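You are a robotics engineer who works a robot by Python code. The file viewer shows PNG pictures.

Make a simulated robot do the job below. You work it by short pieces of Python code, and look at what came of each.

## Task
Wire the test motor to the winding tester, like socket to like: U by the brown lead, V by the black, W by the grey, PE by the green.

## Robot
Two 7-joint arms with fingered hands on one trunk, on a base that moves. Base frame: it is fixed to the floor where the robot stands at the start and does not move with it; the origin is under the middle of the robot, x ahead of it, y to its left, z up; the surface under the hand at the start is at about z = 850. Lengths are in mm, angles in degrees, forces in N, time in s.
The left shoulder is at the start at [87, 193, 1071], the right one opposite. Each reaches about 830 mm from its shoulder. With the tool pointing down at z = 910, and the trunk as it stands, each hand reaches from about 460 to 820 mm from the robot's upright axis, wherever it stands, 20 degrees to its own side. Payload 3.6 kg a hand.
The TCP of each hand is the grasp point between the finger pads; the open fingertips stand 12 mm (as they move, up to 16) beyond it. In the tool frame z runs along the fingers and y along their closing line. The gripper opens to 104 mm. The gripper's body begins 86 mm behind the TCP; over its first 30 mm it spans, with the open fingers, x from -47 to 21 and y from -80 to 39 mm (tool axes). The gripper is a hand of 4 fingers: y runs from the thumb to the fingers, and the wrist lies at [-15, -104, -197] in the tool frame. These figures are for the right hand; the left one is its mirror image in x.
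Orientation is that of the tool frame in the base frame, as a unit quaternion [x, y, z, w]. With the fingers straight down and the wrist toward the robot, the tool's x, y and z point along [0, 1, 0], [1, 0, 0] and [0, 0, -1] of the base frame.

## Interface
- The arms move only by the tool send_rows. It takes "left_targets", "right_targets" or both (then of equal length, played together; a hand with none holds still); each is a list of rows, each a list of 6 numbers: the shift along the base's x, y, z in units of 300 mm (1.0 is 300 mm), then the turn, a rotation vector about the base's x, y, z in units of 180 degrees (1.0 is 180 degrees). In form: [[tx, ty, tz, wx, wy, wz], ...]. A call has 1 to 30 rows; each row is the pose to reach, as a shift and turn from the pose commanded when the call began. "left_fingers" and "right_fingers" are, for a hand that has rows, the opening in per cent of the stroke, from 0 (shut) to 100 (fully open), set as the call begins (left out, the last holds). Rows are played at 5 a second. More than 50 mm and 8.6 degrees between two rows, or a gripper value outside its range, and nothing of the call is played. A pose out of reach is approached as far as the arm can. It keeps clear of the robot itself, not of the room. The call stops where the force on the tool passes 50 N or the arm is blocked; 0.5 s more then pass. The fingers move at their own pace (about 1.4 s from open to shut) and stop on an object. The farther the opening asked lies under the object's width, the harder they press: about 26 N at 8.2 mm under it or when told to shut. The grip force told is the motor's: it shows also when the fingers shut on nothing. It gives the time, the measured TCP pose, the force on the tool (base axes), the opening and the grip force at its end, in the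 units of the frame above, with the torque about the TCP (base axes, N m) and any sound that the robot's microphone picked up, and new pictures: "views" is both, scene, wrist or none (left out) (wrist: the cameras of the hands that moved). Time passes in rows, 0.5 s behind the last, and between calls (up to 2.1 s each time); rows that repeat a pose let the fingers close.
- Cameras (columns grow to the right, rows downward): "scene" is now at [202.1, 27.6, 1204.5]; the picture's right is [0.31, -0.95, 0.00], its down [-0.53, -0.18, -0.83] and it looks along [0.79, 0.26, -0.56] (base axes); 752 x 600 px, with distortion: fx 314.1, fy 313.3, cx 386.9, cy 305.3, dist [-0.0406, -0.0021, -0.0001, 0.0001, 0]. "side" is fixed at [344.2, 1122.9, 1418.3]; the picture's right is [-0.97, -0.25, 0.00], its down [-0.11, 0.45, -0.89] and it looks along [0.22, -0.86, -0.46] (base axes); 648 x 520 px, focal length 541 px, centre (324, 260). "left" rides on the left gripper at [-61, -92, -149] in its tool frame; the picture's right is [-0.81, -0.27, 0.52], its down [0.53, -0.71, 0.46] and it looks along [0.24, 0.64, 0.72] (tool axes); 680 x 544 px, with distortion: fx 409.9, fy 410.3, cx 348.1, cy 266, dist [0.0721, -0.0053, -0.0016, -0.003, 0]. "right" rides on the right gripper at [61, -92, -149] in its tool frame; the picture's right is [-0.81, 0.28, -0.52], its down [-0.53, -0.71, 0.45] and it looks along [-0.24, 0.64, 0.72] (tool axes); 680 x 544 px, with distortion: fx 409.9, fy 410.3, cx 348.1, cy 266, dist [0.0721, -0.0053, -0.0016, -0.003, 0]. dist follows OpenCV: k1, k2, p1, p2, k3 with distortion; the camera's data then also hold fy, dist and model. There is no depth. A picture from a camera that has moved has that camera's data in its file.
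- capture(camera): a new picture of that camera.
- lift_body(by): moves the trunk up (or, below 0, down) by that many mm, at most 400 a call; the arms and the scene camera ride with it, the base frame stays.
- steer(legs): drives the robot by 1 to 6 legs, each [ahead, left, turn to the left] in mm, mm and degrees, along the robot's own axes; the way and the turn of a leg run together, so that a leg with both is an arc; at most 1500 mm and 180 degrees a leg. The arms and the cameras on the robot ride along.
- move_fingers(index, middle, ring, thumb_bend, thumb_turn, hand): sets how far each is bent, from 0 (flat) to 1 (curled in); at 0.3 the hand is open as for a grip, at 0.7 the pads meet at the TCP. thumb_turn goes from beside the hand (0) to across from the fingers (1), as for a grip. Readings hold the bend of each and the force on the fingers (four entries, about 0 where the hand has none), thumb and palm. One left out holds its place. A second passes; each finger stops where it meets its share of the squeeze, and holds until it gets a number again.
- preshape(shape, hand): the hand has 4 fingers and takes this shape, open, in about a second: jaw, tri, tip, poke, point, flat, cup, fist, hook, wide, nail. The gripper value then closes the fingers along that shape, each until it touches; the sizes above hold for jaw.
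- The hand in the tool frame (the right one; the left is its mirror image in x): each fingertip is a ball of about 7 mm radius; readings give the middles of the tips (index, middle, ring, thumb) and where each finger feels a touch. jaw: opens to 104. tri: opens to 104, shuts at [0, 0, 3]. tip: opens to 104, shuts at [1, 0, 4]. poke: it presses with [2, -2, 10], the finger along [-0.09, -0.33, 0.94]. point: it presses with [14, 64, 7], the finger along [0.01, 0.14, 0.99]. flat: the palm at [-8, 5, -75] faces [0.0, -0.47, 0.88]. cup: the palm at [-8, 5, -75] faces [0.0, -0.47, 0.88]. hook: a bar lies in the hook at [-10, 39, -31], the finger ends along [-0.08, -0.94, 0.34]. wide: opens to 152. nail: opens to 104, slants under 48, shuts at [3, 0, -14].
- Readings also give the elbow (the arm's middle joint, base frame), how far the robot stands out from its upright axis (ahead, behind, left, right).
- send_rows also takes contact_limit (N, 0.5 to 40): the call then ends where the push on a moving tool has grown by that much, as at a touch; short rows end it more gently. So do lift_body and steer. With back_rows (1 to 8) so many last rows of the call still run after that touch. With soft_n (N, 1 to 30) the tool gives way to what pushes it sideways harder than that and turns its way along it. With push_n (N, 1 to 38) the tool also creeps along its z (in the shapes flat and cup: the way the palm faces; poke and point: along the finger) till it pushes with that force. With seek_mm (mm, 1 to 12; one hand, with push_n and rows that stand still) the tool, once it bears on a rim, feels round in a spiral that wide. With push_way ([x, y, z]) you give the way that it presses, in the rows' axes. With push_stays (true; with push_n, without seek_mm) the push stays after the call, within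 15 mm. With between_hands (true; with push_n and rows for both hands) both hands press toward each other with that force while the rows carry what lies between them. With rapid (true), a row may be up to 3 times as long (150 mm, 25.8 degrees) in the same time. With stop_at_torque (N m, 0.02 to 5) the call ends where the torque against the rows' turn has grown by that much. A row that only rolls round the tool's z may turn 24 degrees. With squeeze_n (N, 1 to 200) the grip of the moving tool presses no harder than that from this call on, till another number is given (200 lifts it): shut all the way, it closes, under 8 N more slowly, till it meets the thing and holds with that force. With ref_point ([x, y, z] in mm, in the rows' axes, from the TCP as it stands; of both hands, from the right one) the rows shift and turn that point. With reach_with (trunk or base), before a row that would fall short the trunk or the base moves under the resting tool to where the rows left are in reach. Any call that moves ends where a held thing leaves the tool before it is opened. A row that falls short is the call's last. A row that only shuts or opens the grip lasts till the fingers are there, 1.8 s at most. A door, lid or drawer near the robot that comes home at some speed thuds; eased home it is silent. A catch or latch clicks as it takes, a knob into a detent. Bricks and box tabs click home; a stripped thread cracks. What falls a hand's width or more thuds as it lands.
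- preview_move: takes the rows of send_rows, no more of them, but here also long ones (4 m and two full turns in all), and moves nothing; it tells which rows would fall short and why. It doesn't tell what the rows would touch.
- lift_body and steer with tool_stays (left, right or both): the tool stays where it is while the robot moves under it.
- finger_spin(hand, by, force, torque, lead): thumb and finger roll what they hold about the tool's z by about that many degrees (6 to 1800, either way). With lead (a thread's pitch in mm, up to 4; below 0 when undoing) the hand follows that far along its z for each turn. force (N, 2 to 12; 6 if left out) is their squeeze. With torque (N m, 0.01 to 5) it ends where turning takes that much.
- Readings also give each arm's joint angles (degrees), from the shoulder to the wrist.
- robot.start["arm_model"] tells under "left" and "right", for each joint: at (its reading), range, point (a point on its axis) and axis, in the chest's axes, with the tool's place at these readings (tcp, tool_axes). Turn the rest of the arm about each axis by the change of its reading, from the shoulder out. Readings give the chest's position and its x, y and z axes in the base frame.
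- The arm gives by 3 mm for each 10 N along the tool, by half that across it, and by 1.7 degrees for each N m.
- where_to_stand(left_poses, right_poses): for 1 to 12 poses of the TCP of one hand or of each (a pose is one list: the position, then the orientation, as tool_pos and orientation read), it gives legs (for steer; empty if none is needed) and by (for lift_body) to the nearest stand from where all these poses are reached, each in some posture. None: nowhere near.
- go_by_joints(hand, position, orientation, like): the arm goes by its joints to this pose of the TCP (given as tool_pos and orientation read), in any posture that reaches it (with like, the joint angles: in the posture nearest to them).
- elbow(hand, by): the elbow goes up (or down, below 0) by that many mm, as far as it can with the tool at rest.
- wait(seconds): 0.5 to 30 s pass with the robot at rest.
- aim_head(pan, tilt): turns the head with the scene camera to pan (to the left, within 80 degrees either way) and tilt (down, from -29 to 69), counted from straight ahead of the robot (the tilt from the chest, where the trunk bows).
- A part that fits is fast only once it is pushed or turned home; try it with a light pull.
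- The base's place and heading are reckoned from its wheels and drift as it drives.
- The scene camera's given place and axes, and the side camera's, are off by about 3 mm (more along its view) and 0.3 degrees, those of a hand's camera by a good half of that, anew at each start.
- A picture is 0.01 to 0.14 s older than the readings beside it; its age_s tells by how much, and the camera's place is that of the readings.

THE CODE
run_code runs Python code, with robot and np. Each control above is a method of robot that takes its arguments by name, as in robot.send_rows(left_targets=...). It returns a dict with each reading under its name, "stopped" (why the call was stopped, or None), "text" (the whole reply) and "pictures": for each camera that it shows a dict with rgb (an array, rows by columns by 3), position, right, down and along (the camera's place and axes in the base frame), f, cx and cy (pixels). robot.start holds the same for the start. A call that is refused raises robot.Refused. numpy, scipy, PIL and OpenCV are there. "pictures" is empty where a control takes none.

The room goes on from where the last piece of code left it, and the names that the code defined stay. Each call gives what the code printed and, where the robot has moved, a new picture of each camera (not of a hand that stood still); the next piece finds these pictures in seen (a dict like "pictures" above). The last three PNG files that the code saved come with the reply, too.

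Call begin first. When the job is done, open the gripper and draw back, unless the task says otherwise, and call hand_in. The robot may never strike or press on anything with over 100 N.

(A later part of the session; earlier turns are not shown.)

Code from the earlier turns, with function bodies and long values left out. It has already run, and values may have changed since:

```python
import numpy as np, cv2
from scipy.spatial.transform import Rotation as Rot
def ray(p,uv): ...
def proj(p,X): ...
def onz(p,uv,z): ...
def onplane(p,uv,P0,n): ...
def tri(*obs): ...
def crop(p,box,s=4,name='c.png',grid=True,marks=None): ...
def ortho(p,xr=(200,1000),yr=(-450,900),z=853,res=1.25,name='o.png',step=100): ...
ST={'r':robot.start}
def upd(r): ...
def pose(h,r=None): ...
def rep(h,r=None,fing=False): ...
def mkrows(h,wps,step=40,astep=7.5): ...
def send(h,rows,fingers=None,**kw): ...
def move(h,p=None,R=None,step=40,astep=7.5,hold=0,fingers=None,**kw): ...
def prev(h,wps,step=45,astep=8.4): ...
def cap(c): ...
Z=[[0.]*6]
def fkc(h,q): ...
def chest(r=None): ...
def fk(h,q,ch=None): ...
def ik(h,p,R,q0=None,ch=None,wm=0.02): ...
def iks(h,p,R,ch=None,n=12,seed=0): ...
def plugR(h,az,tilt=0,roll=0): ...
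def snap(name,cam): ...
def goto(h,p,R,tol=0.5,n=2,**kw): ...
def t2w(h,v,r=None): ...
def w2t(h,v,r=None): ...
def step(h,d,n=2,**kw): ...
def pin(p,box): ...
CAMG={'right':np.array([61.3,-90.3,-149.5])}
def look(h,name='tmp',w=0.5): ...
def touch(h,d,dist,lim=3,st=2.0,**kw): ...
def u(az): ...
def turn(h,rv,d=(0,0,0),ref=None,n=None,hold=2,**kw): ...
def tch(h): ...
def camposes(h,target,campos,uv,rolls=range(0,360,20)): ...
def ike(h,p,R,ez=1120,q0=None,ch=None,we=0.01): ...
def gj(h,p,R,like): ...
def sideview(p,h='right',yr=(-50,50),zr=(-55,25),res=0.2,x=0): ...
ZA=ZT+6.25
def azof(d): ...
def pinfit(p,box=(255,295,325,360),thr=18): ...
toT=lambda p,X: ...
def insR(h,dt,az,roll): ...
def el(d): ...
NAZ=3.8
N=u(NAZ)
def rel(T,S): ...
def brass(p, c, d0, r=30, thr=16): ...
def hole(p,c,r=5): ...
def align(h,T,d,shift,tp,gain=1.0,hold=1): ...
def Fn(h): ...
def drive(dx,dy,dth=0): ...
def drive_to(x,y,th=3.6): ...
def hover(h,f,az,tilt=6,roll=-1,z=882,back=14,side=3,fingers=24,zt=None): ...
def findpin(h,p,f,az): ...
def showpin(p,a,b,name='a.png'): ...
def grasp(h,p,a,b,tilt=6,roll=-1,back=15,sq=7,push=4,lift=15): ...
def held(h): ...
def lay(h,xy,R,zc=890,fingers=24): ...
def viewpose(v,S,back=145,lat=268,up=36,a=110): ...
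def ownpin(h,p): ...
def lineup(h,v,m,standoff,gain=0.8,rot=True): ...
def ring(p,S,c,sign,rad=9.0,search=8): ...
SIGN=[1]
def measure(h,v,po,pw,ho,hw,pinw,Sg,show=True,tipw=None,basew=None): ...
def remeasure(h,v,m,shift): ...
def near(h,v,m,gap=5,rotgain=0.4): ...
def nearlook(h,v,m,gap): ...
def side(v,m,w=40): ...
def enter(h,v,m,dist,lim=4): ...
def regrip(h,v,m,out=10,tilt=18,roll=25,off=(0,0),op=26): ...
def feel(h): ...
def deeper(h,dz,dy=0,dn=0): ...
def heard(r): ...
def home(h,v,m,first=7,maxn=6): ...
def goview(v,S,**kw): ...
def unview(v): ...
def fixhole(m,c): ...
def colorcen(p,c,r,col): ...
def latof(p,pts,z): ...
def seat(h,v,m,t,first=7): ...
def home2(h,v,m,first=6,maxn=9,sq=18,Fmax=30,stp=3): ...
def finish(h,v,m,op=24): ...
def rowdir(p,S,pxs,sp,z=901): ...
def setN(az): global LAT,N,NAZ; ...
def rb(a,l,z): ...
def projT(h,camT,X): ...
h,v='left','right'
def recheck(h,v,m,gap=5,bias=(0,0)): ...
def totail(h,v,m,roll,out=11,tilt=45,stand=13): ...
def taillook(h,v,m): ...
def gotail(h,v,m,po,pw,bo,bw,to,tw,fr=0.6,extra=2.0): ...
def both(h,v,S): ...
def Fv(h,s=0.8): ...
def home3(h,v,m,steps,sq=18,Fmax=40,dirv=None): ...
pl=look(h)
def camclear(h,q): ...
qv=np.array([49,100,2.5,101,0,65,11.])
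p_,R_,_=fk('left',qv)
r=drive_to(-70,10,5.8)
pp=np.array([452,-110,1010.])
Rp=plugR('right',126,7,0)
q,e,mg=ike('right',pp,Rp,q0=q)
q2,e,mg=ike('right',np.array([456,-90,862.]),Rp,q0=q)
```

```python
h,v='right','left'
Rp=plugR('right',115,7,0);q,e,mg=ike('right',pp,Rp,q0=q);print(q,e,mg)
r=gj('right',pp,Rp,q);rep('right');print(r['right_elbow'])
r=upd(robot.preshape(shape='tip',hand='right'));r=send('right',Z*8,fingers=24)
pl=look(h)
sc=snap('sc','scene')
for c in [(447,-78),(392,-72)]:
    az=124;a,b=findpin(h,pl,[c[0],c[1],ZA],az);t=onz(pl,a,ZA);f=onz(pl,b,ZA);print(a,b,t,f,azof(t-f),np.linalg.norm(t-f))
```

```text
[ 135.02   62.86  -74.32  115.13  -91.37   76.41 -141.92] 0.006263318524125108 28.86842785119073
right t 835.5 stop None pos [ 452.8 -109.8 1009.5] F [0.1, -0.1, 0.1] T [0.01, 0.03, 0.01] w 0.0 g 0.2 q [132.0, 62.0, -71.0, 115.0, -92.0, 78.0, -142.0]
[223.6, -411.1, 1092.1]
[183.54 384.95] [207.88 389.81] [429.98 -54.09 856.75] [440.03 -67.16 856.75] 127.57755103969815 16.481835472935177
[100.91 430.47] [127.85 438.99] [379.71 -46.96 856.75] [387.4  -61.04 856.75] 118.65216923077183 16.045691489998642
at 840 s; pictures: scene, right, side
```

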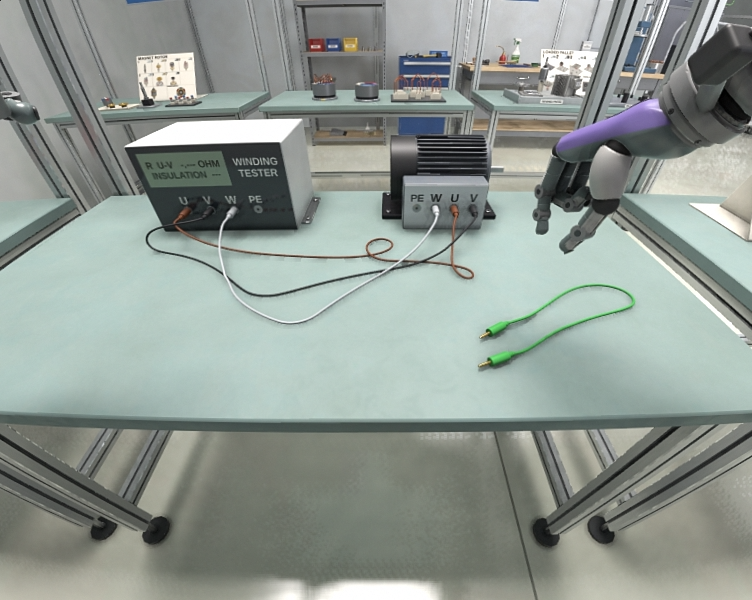

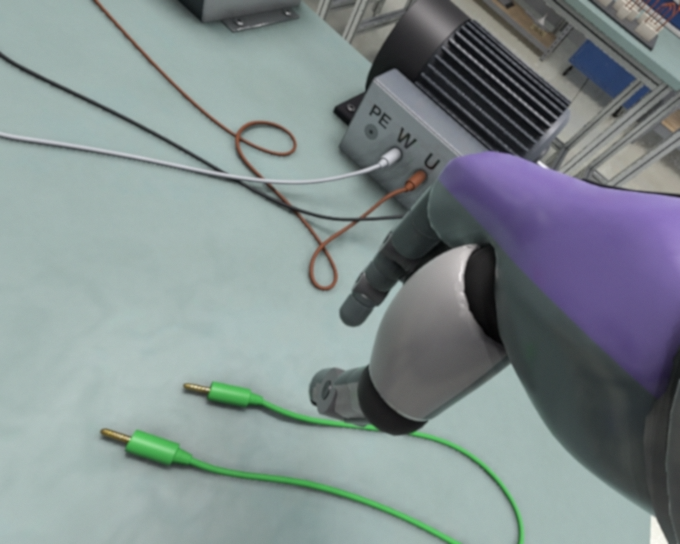

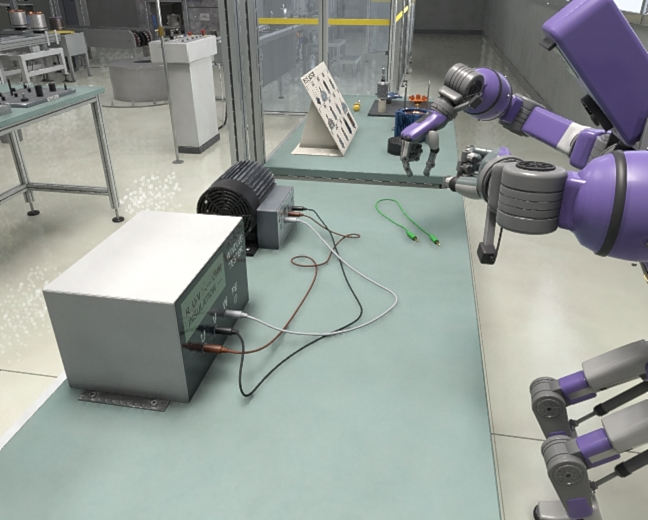

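```python
f=np.array([440.5,-68,ZA]);az=127.5
p=hover(h,f,az,tilt=7,roll=0,zt=935)
a,b=findpin(h,p,f,az);showpin(p,a,b);t=onz(p,a,ZA);f=onz(p,b,ZA);print(t,f,azof(t-f),np.linalg.norm(t-f),ST['r']['right_elbow'])
```

```text
right t 842.4 stop None pos [449.3 -82.  883.4] F [0.7, 0.3, 0.5] T [0.0, 0.04, 0.02] w 25.8 g 0.0 q [115.0, 63.0, -76.0, 118.0, -101.0, 60.0, -153.0]
[430.33 -54.69 856.75] [440.89 -68.42 856.75] 127.56293290682765 17.325916858800966 [226.8, -412.8, 1042.6]
at 843 s; pictures: scene, right, side, a.png
```

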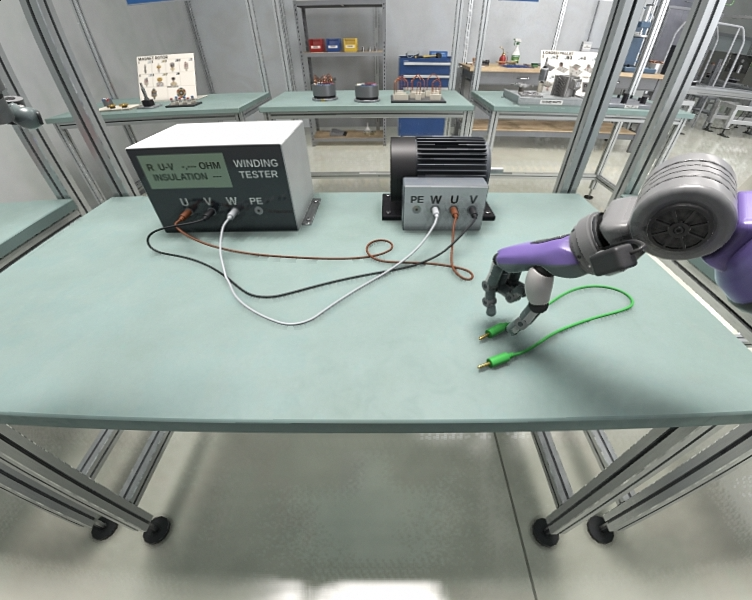

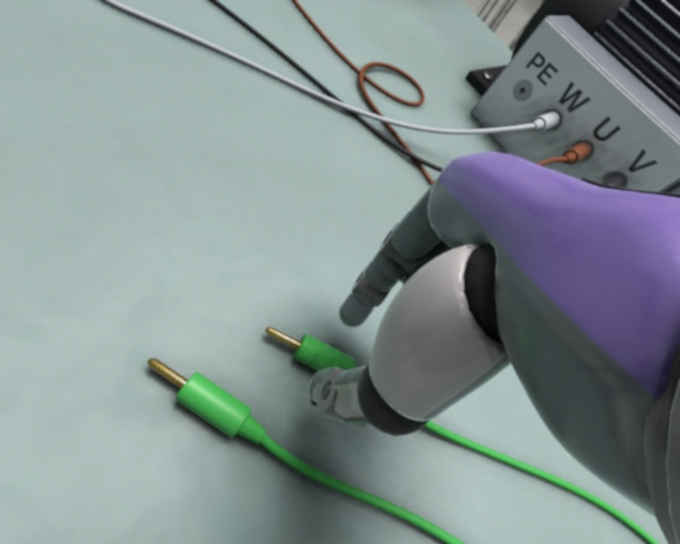

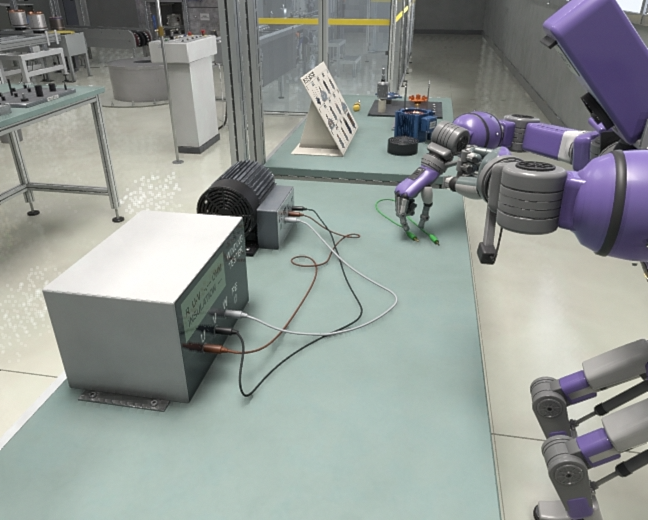

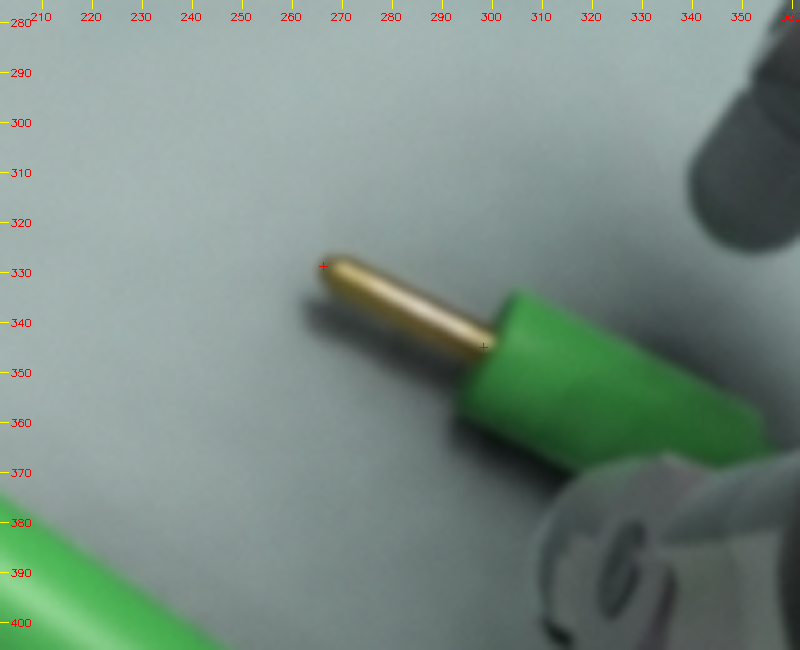

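```python
p=grasp(h,p,a,b,roll=0,tilt=7)
a,b=ownpin(h,p);showpin(p,a,b);print(a,b,held(h),ST['r']['right_elbow'])
```

```text
plug [430.33 -54.69 856.75] [440.89 -68.42 856.75] 127.6 17.3
corr [2.74 1.73 0.  ] [ 0.03  0.09 -0.23]
right t 846.5 stop stopped in row 8 (right hand): the force on the tool changed by as much as was asked; the commanded pose now lies on the row's line, as far along as the tool got pos [451.  -81.4 862.8] F [0.9, -0.6, 1.9] T [-0.01, 0.0, 0.0] w 26.3 g 0.2 q [113.0, 62.0, -77.0, 118.0, -104.0, 58.0, -152.0]
[None, None, None, [-5.6, -22.4, 11.2]]
right t 850.2 stop None pos [451.5 -81.2 862.4] F [-0.6, -0.8, 4.1] T [-0.03, 0.04, 0.01] w 10.3 g 7.5 q [113.0, 62.0, -77.0, 118.0, -104.0, 58.0, -152.0]
[[0.7, 5.9, 4.5], None, None, [-2.1, -9.4, 6.5]] [6.6, 0.1, 0.0, 0.0, 8.6, 0.0]
None
right t 851.8 stop None pos [451.6 -81.1 874.1] F [0.9, 0.6, 0.2] T [0.01, 0.0, -0.02] w 10.3 g 7.0 q [114.0, 62.0, -76.0, 118.0, -102.0, 60.0, -152.0]
   tips [[1.1, 10.0, 3.9], [-8.1, -3.2, -58.7], [-24.8, -4.1, -65.2], [0.2, -12.8, 3.2]] ff [5.8, 0.0, 0.1, 0.0, 5.6, 0.0] bend [0.68, 1.0, 1.0, 0.65, 1.0]
[[0.6, 5.4, 4.4], None, None, [0.5, -7.2, 3.5]]
[274.04 317.59] [310.34 334.91] True [224.0, -413.4, 1038.0]
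at 852 s; pictures: scene, right, side, a.png
```

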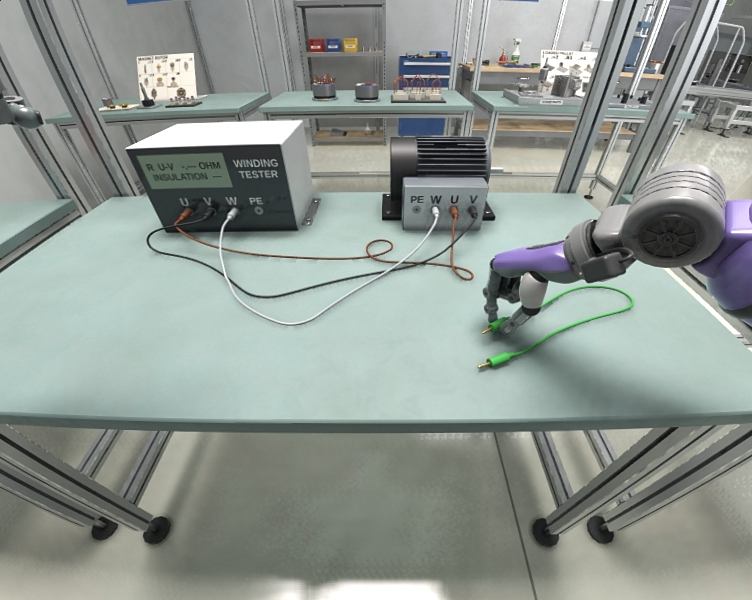

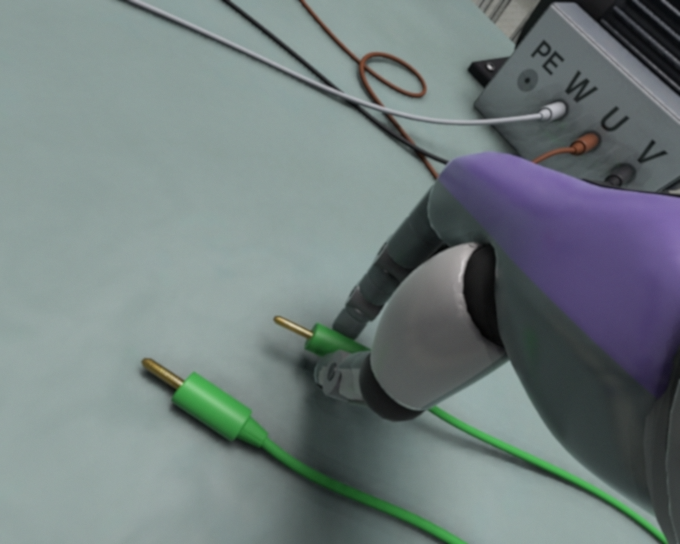

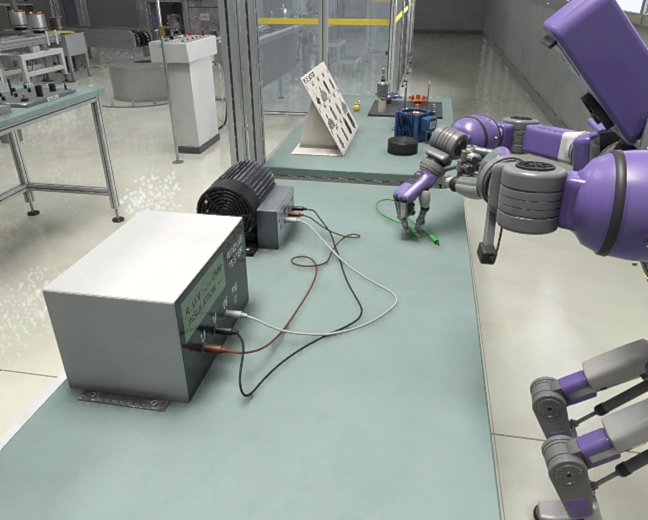

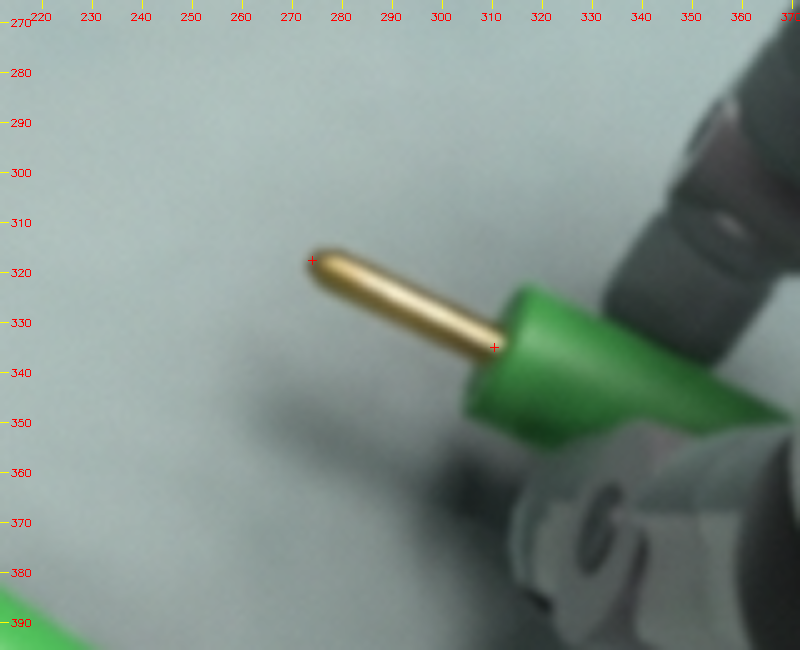

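```python
S0,e=tri((p,(527,80)),(snap('sc','scene'),(416,210)));print(S0,e)
r=move(h,[452,-75,930],plugR(h,115,7,2),step=15,astep=4);print(held(h),tch(h))
r=move(h,[450,-60,955],plugR(h,65,7,6),step=15,astep=5,hold=1);rep(h);print(held(h),tch(h),r['right_elbow'])
assert held(h)
r=drive_to(90,92,6.2);print(held(h),tch(h),r['right_ft_force'])
r=move(h,rb(530,-108,945),plugR(h,6.3,7,6),step=15,astep=5,hold=1);rep(h);print(held(h),tch(h),r['right_elbow'])
p=look(h)
```

```text
[725.95  41.08 904.91] [0.97 0.97]
True [[1.2, 4.3, 3.6], None, None, [0.2, -8.3, 4.3]]
right t 856.0 stop None pos [450.1 -58.4 954.7] F [-0.2, -0.2, 0.4] T [0.04, -0.01, -0.05] w 8.6 g 6.9 q [132.0, 43.0, -79.0, 119.0, -110.0, 104.0, -77.0]
True [[0.6, 6.1, 4.9], None, None, [0.8, -7.4, 4.3]] [292.6, -332.2, 1096.9]
drive None [92.2, 89.7, 6.6]
True [[0.3, 5.3, 5.2], None, None, [-0.9, -7.1, 3.7]] [0.1, 0.5, -0.1]
right t 860.8 stop None pos [629.5  43.7 944.7] F [0.5, -0.1, -0.9] T [-0.01, -0.02, 0.03] w 7.2 g 7.3 q [150.0, 22.0, -107.0, 96.0, -84.0, 108.0, -20.0]
True [[1.0, 5.4, 4.3], None, None, [0.5, -6.3, 4.0]] [481.7, -148.4, 1181.0]
at 861 s; pictures: scene, right, left, side
```

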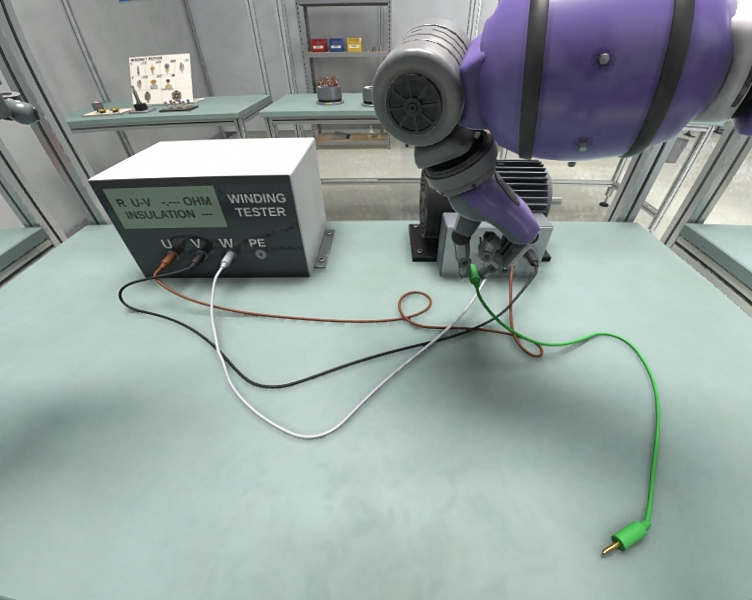

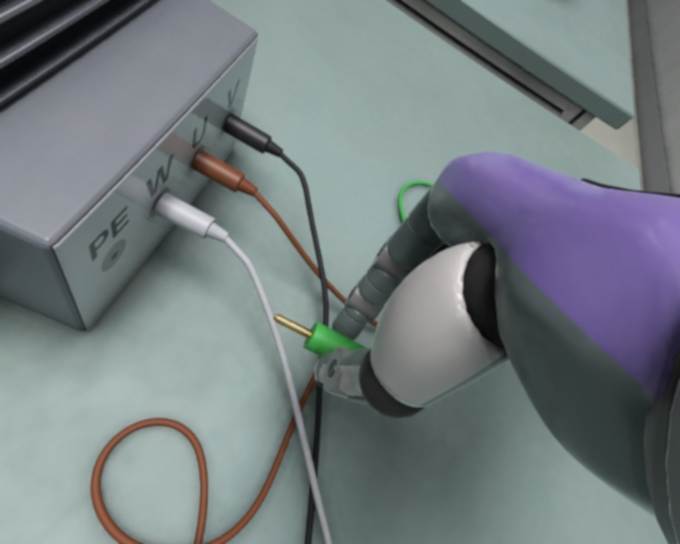

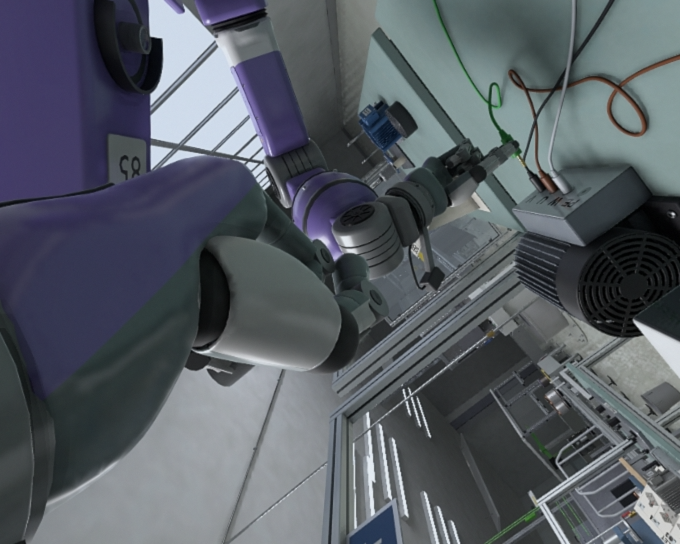

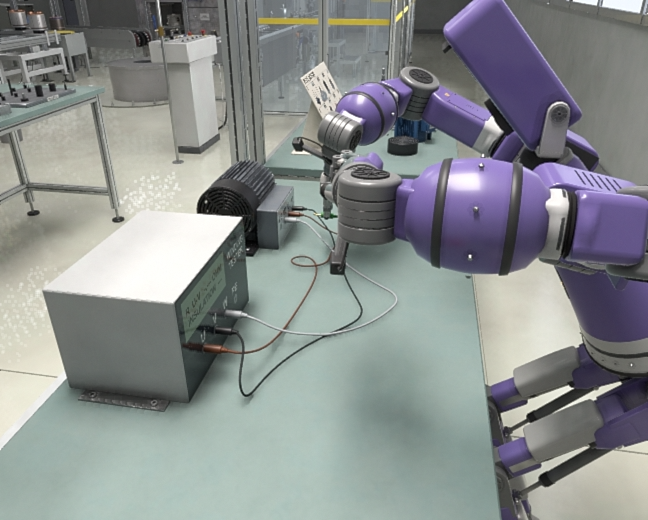

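```python
S=onz(p,(114,255),901.5);print(S);SIGN[0]=-1;setN(6.5)
r=move(h,S-100*N+[0,0,8],plugR(h,NAZ,7,4),step=10,hold=1,contact_limit=4);rep(h);print(held(h),tch(h),r['right_elbow'])
pv,Rv=viewpose('left',S,back=145,lat=322,up=75,a=95);q,e,mg=ike('left',pv,Rv,ez=900);print(pv,np.round(q),round(e,1),round(mg),fk('left',q)[2][3:])
goview('left',S,back=145,lat=322,up=75,a=95)
po,pw=both(h,v,S)
```

```text
[742.64  51.24 901.5 ]
right t 863.5 stop None pos [643.4  39.4 909.6] F [-0.5, -0.8, -0.5] T [-0.02, -0.01, 0.03] w 10.3 g 7.1 q [150.0, 19.0, -114.0, 94.0, -85.0, 103.0, -21.0]
True [[1.0, 4.9, 4.3], None, None, [0.1, -6.7, 4.0]] [486.0, -136.9, 1179.2]
[ 634.48  194.13 1034.74] [-27. 123.  53. 115.  41.  28. -43.] 0.0 24 [[ 303.75  560.34 1133.49]
 [ 387.19  517.37 1110.1 ]
 [ 519.    384.87 1051.59]
 [ 539.28  333.85 1049.87]]
left t 867.0 stop None pos [ 636.   195.4 1033.6] F [0.6, 0.7, -0.3] T [-0.03, 0.0, 0.0] w 0.3 g 0.1 q [-21.0, 126.0, 44.0, 114.0, 50.0, 32.0, -52.0]
[311.2, 551.1, 1158.2]
view S [563.36 234.94] pin [498.93 168.19] own S [132.16 242.74]
at 868 s; pictures: scene, right, left, side, a.png
```

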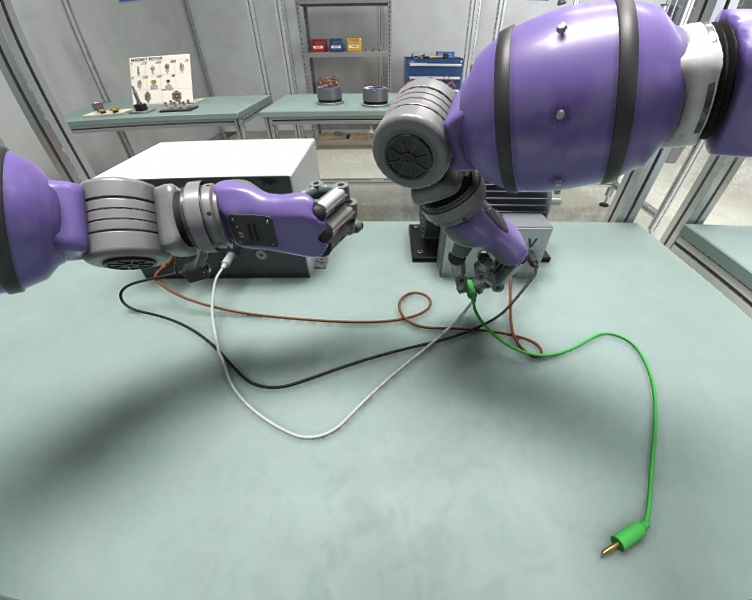

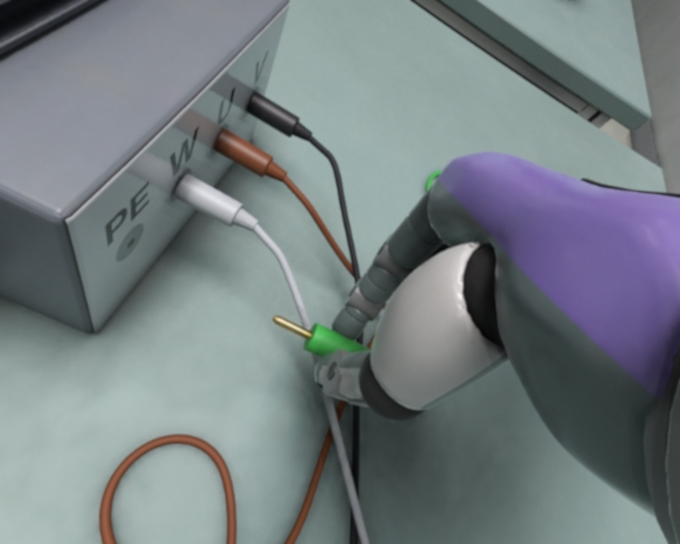

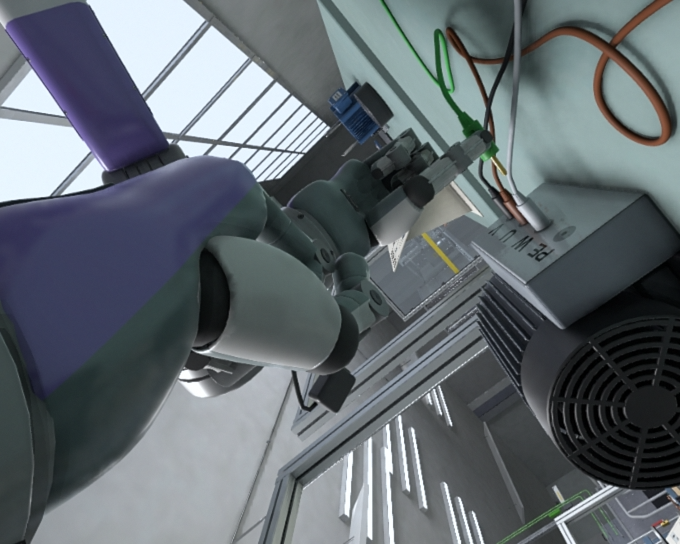

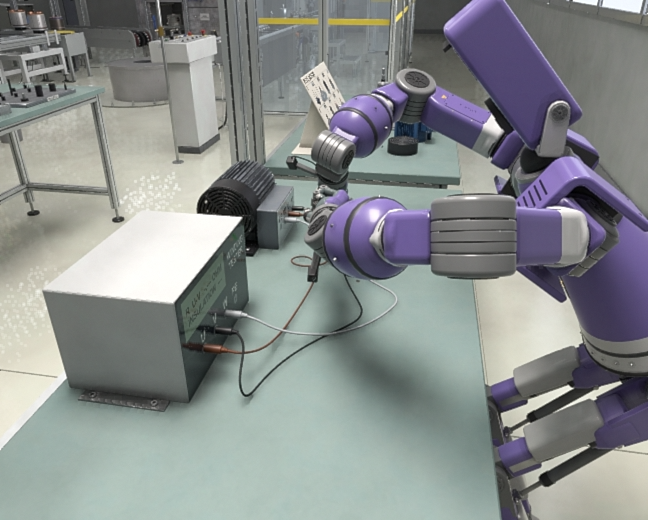

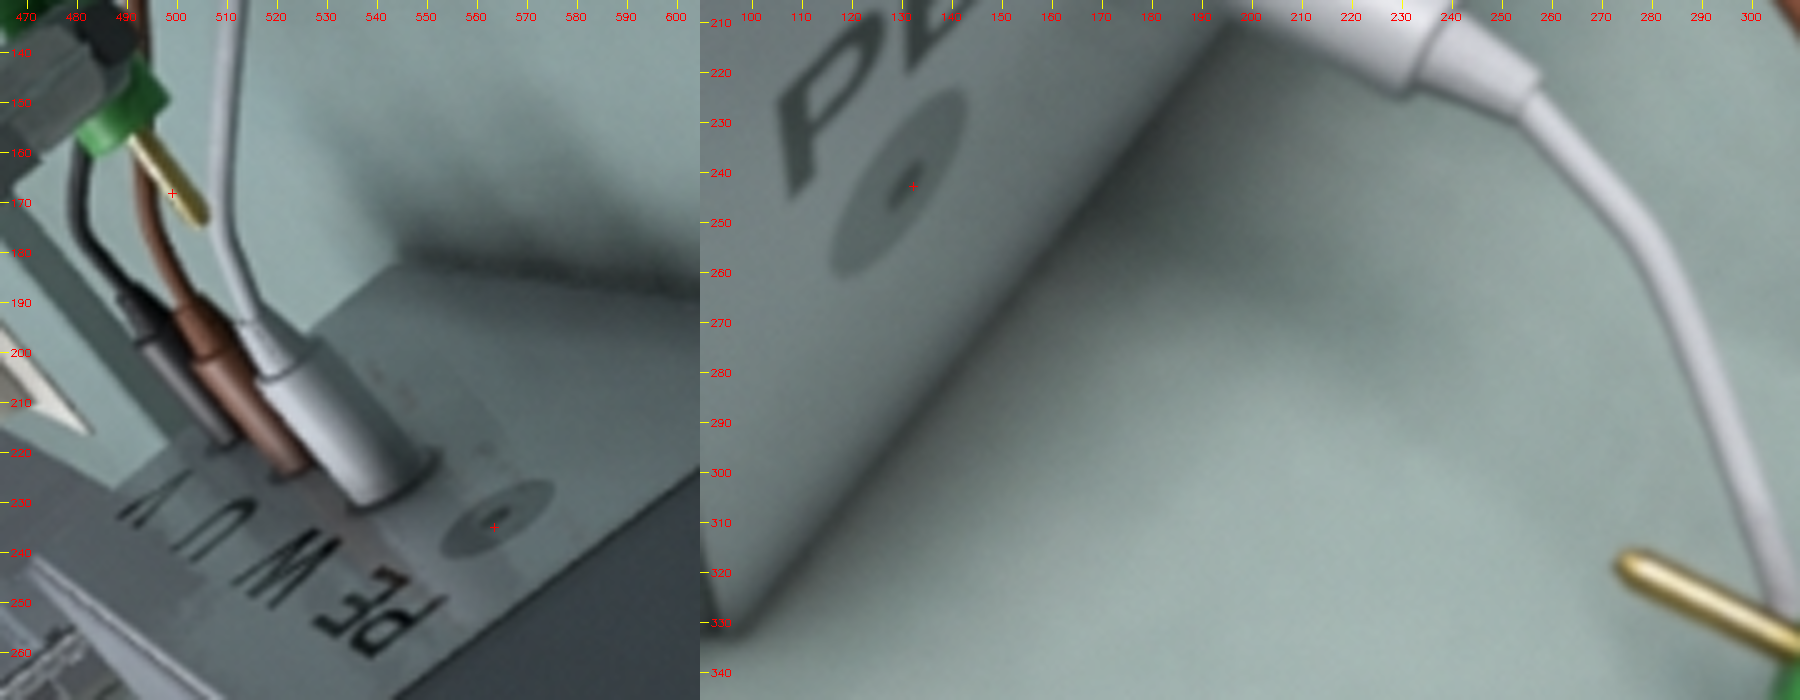

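```python
d=onz(po,(63,221),955)-onz(po,(288,2),955);print('edge',azof(d)-90)
m=measure(h,v,po,pw,(130.5,242.5),(564.2,233.2),(498,165),S,tipw=(505.5,174),basew=(492,156.5));print(m['ho'],m['hw'])
```

```text
edge 6.320615755658125
to go [65.99 -4.61 -5.78] pin az,el 7.2 0.9 len 17.1 res 0.7 0.8 match 0.96 0.9 S [742.88  50.58 900.59] tip in tool [32.54 -2.85  8.29]
[130.5 242. ] [563.5  233.25]
at 868 s; pictures: a.png
```

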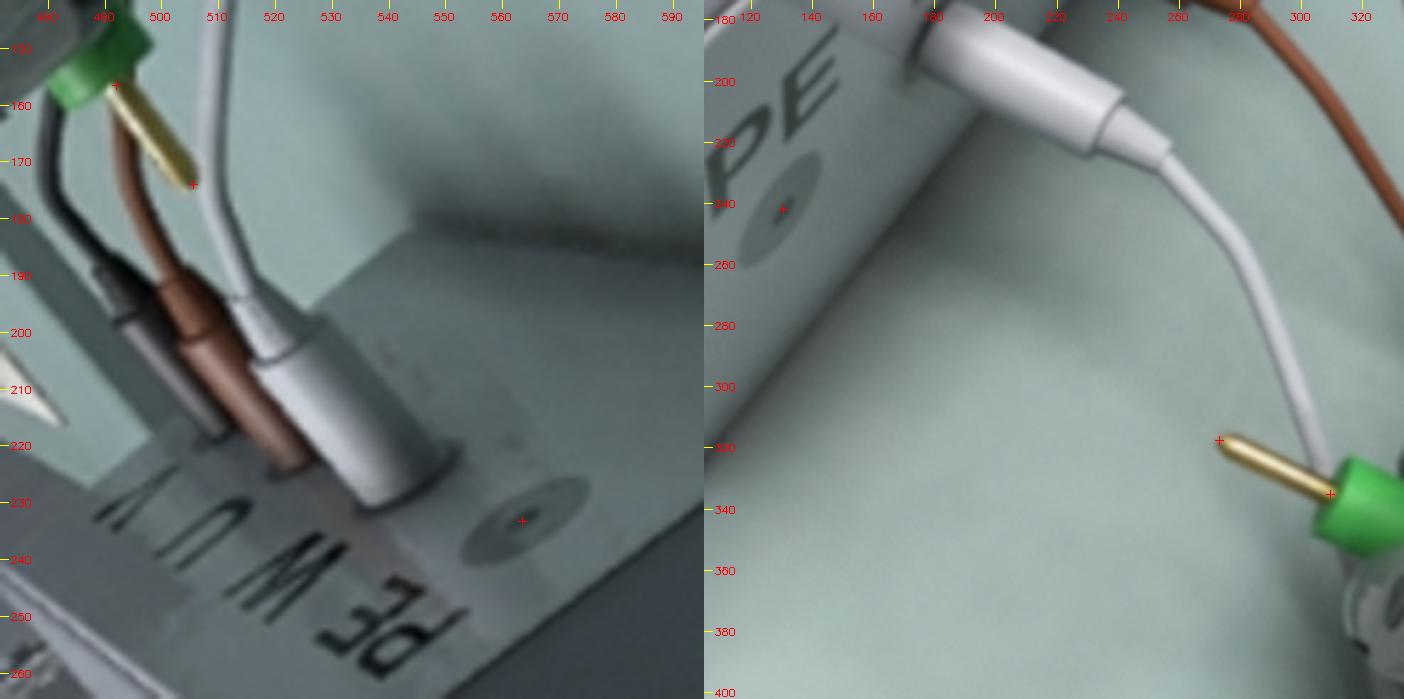

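```python
setN(6.4);fixhole(m,(564.3,233.1))
m=lineup(h,v,m,36,gain=0.6);print(tch(h),m['ho'],m['hw'],ST['r']['right_finger forces'])
```

```text
[66.28 -4.74 -6.34]
to go [36.06  1.42  1.13] pin az,el 1.8 -0.4 len 16.7 res 0.8 0.7 match 0.93 0.89 S [743.62  49.42 900.18] tip in tool [32.72 -0.26  8.91]
[[1.2, 5.3, 6.3], None, None, [1.2, -6.9, 3.9]] [195.25 276.  ] [563.5 233.5] [5.0, 0.0, 0.0, 0.0, 5.0, 0.0]
at 869 s; pictures: scene, right, side, a.png
```

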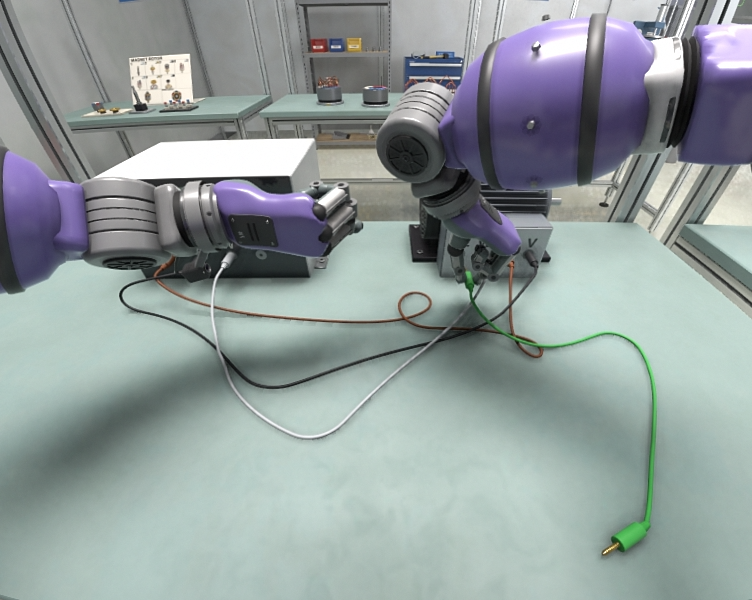

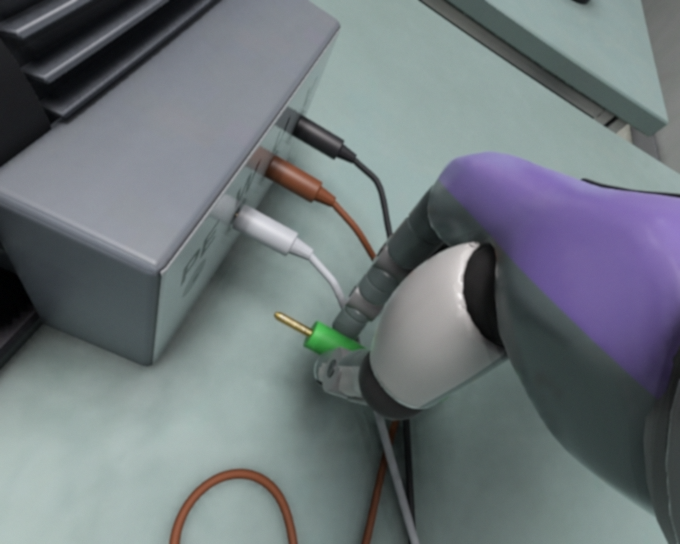

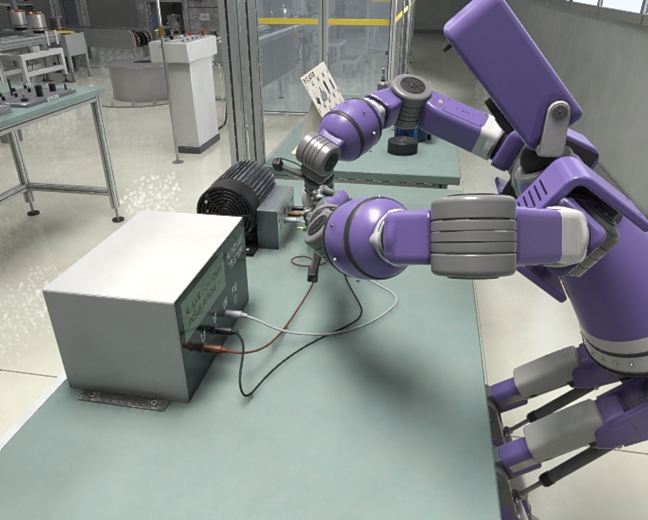

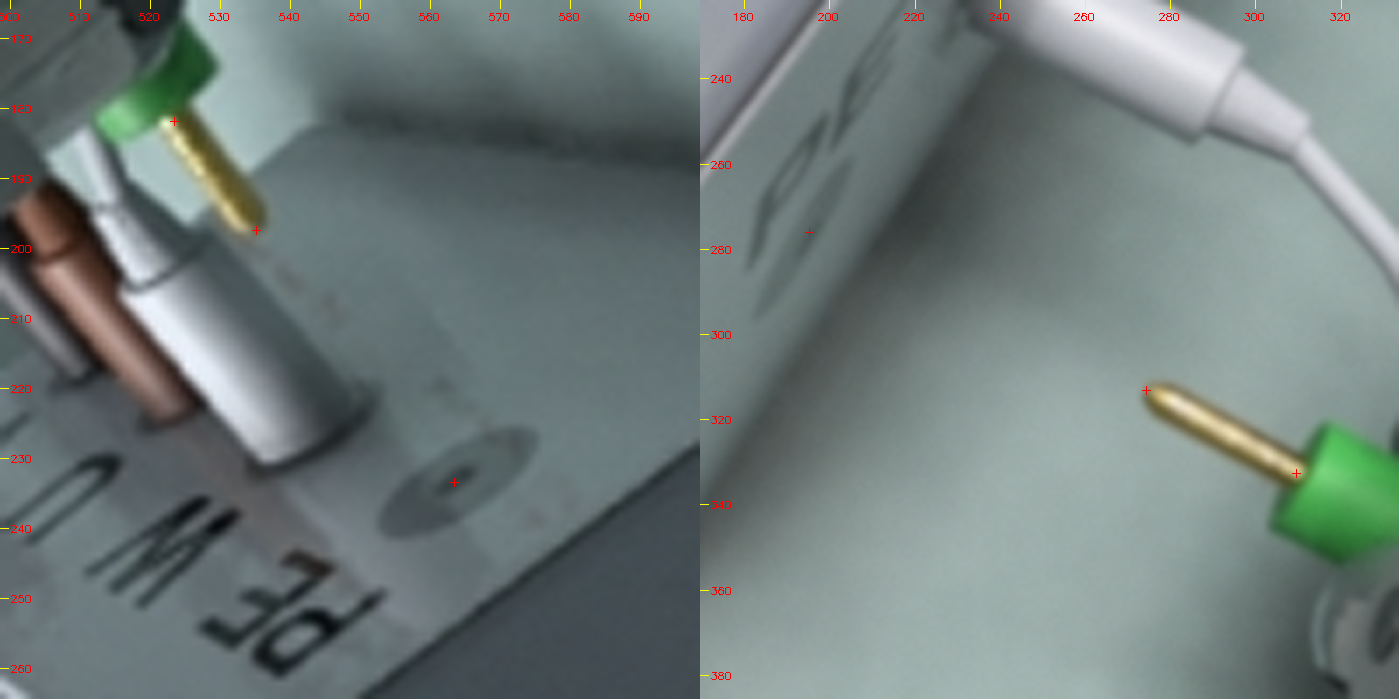

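```python
m['ho']=np.array([194.8,277.5]);fixhole(m,(564.1,233.2));Skeep=m['S'].copy();print(Skeep)
m=lineup(h,v,m,24,gain=0.6);print(tch(h),m['ho'],m['hw'],ST['r']['right_finger forces'])
```

```text
[35.92  1.95  0.8 ]
[743.43  49.94 899.85]
to go [23.7  -1.23  0.56] pin az,el 6.2 0.5 len 16.7 res 1.2 0.9 match 0.84 0.87 S [742.85  49.71 900.45] tip in tool [32.56 -1.23  8.53]
[[1.6, 5.5, 6.2], None, None, [1.6, -6.8, 3.3]] [226.25 285.  ] [563.25 233.75] [5.2, 0.1, 0.0, 0.0, 5.2, 0.0]
at 870 s; pictures: scene, right, side, a.png
```

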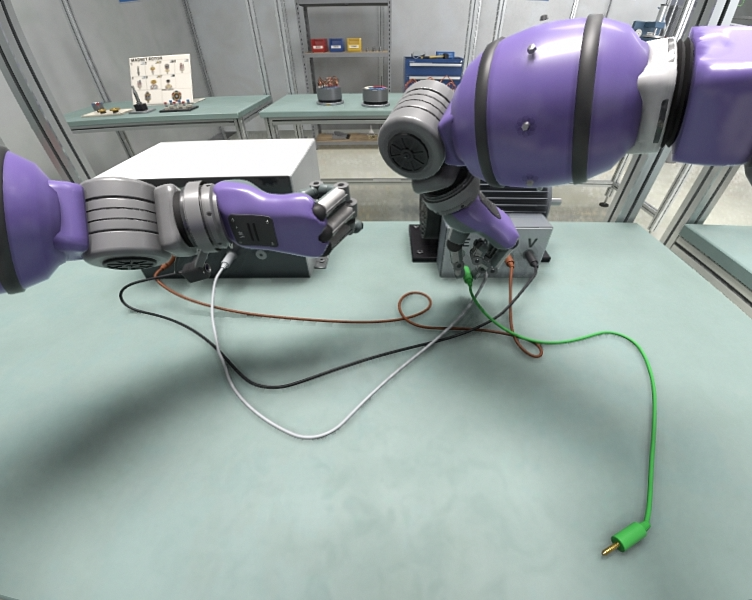

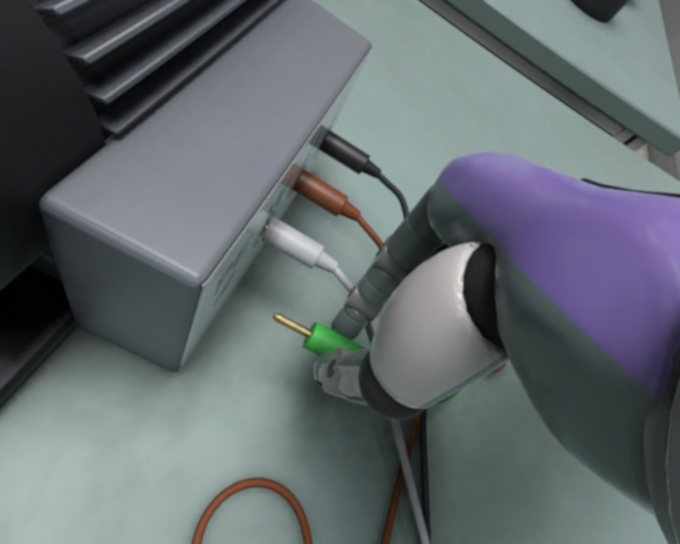

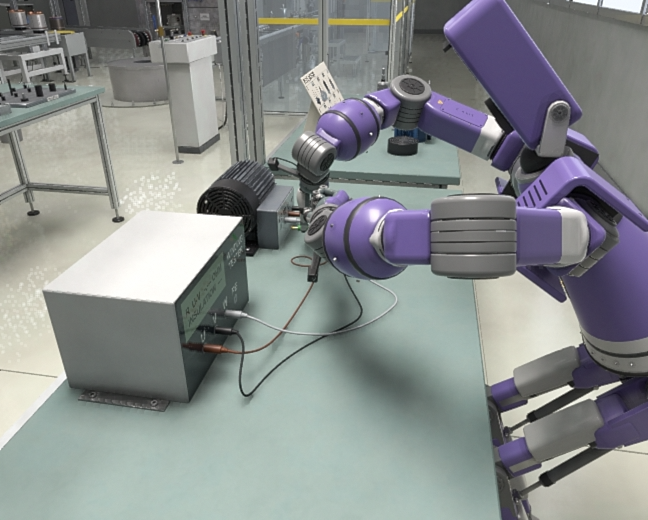

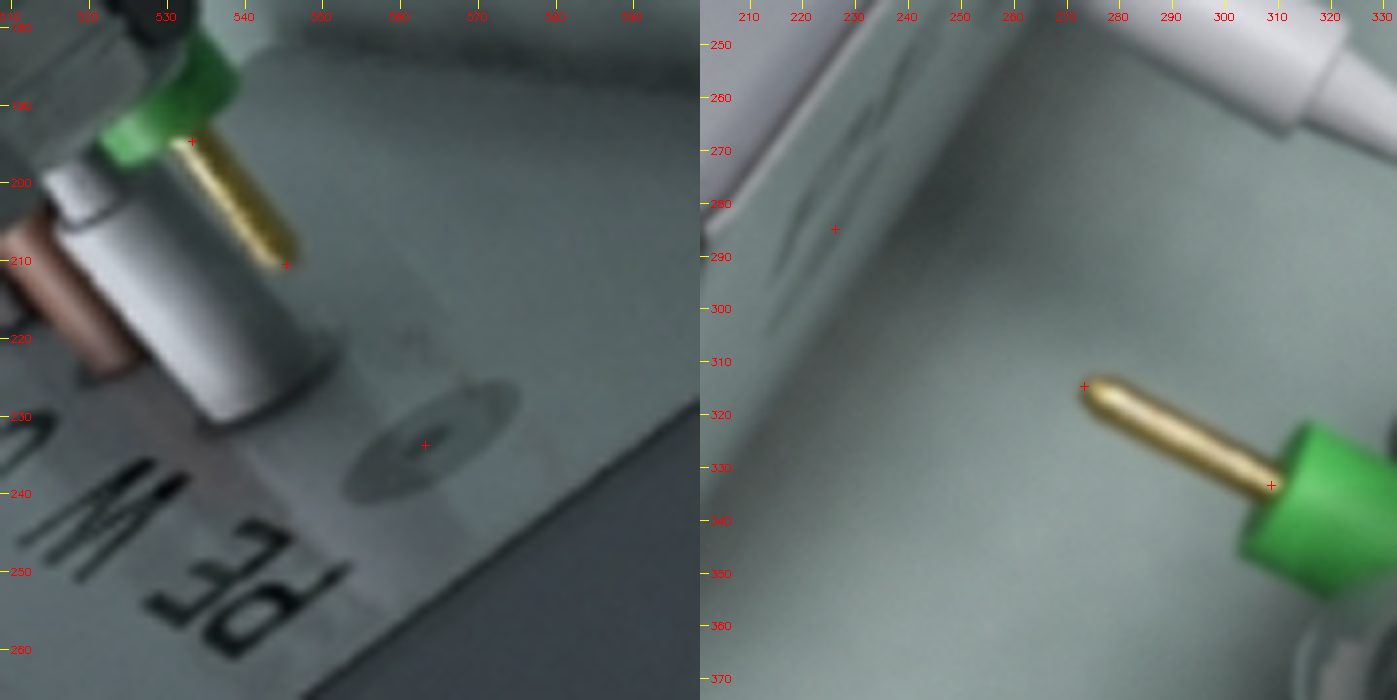

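```python
m['ho']=np.array([225.8,286.0]);fixhole(m,(564.0,233.2));out=near(h,v,m);e=recheck(h,v,m);print(ST['r']['right_finger forces'],Fv(h))
```

```text
[23.65 -1.04 -0.05]
None
side view: gap 4.8 up -0.3  by arm pose [ 4.16  0.51 -0.39] own pin (array([-1.41,  1.27]), array([-0.66,  0.9 ]))
to go [4.21 0.16 0.01] res 1.5 az el 6.8 0.3 tip in tool [32.47 -1.6   9.01] [271.91 316.05] [[0.5, 5.3, 6.2], None, None, [1.3, -7.4, 4.3]]
[5.1, 0.1, 0.1, 0.1, 5.3, 0.0] [-0.14 -0.12 -0.36]
at 874 s; pictures: scene, right, side, a.png
```

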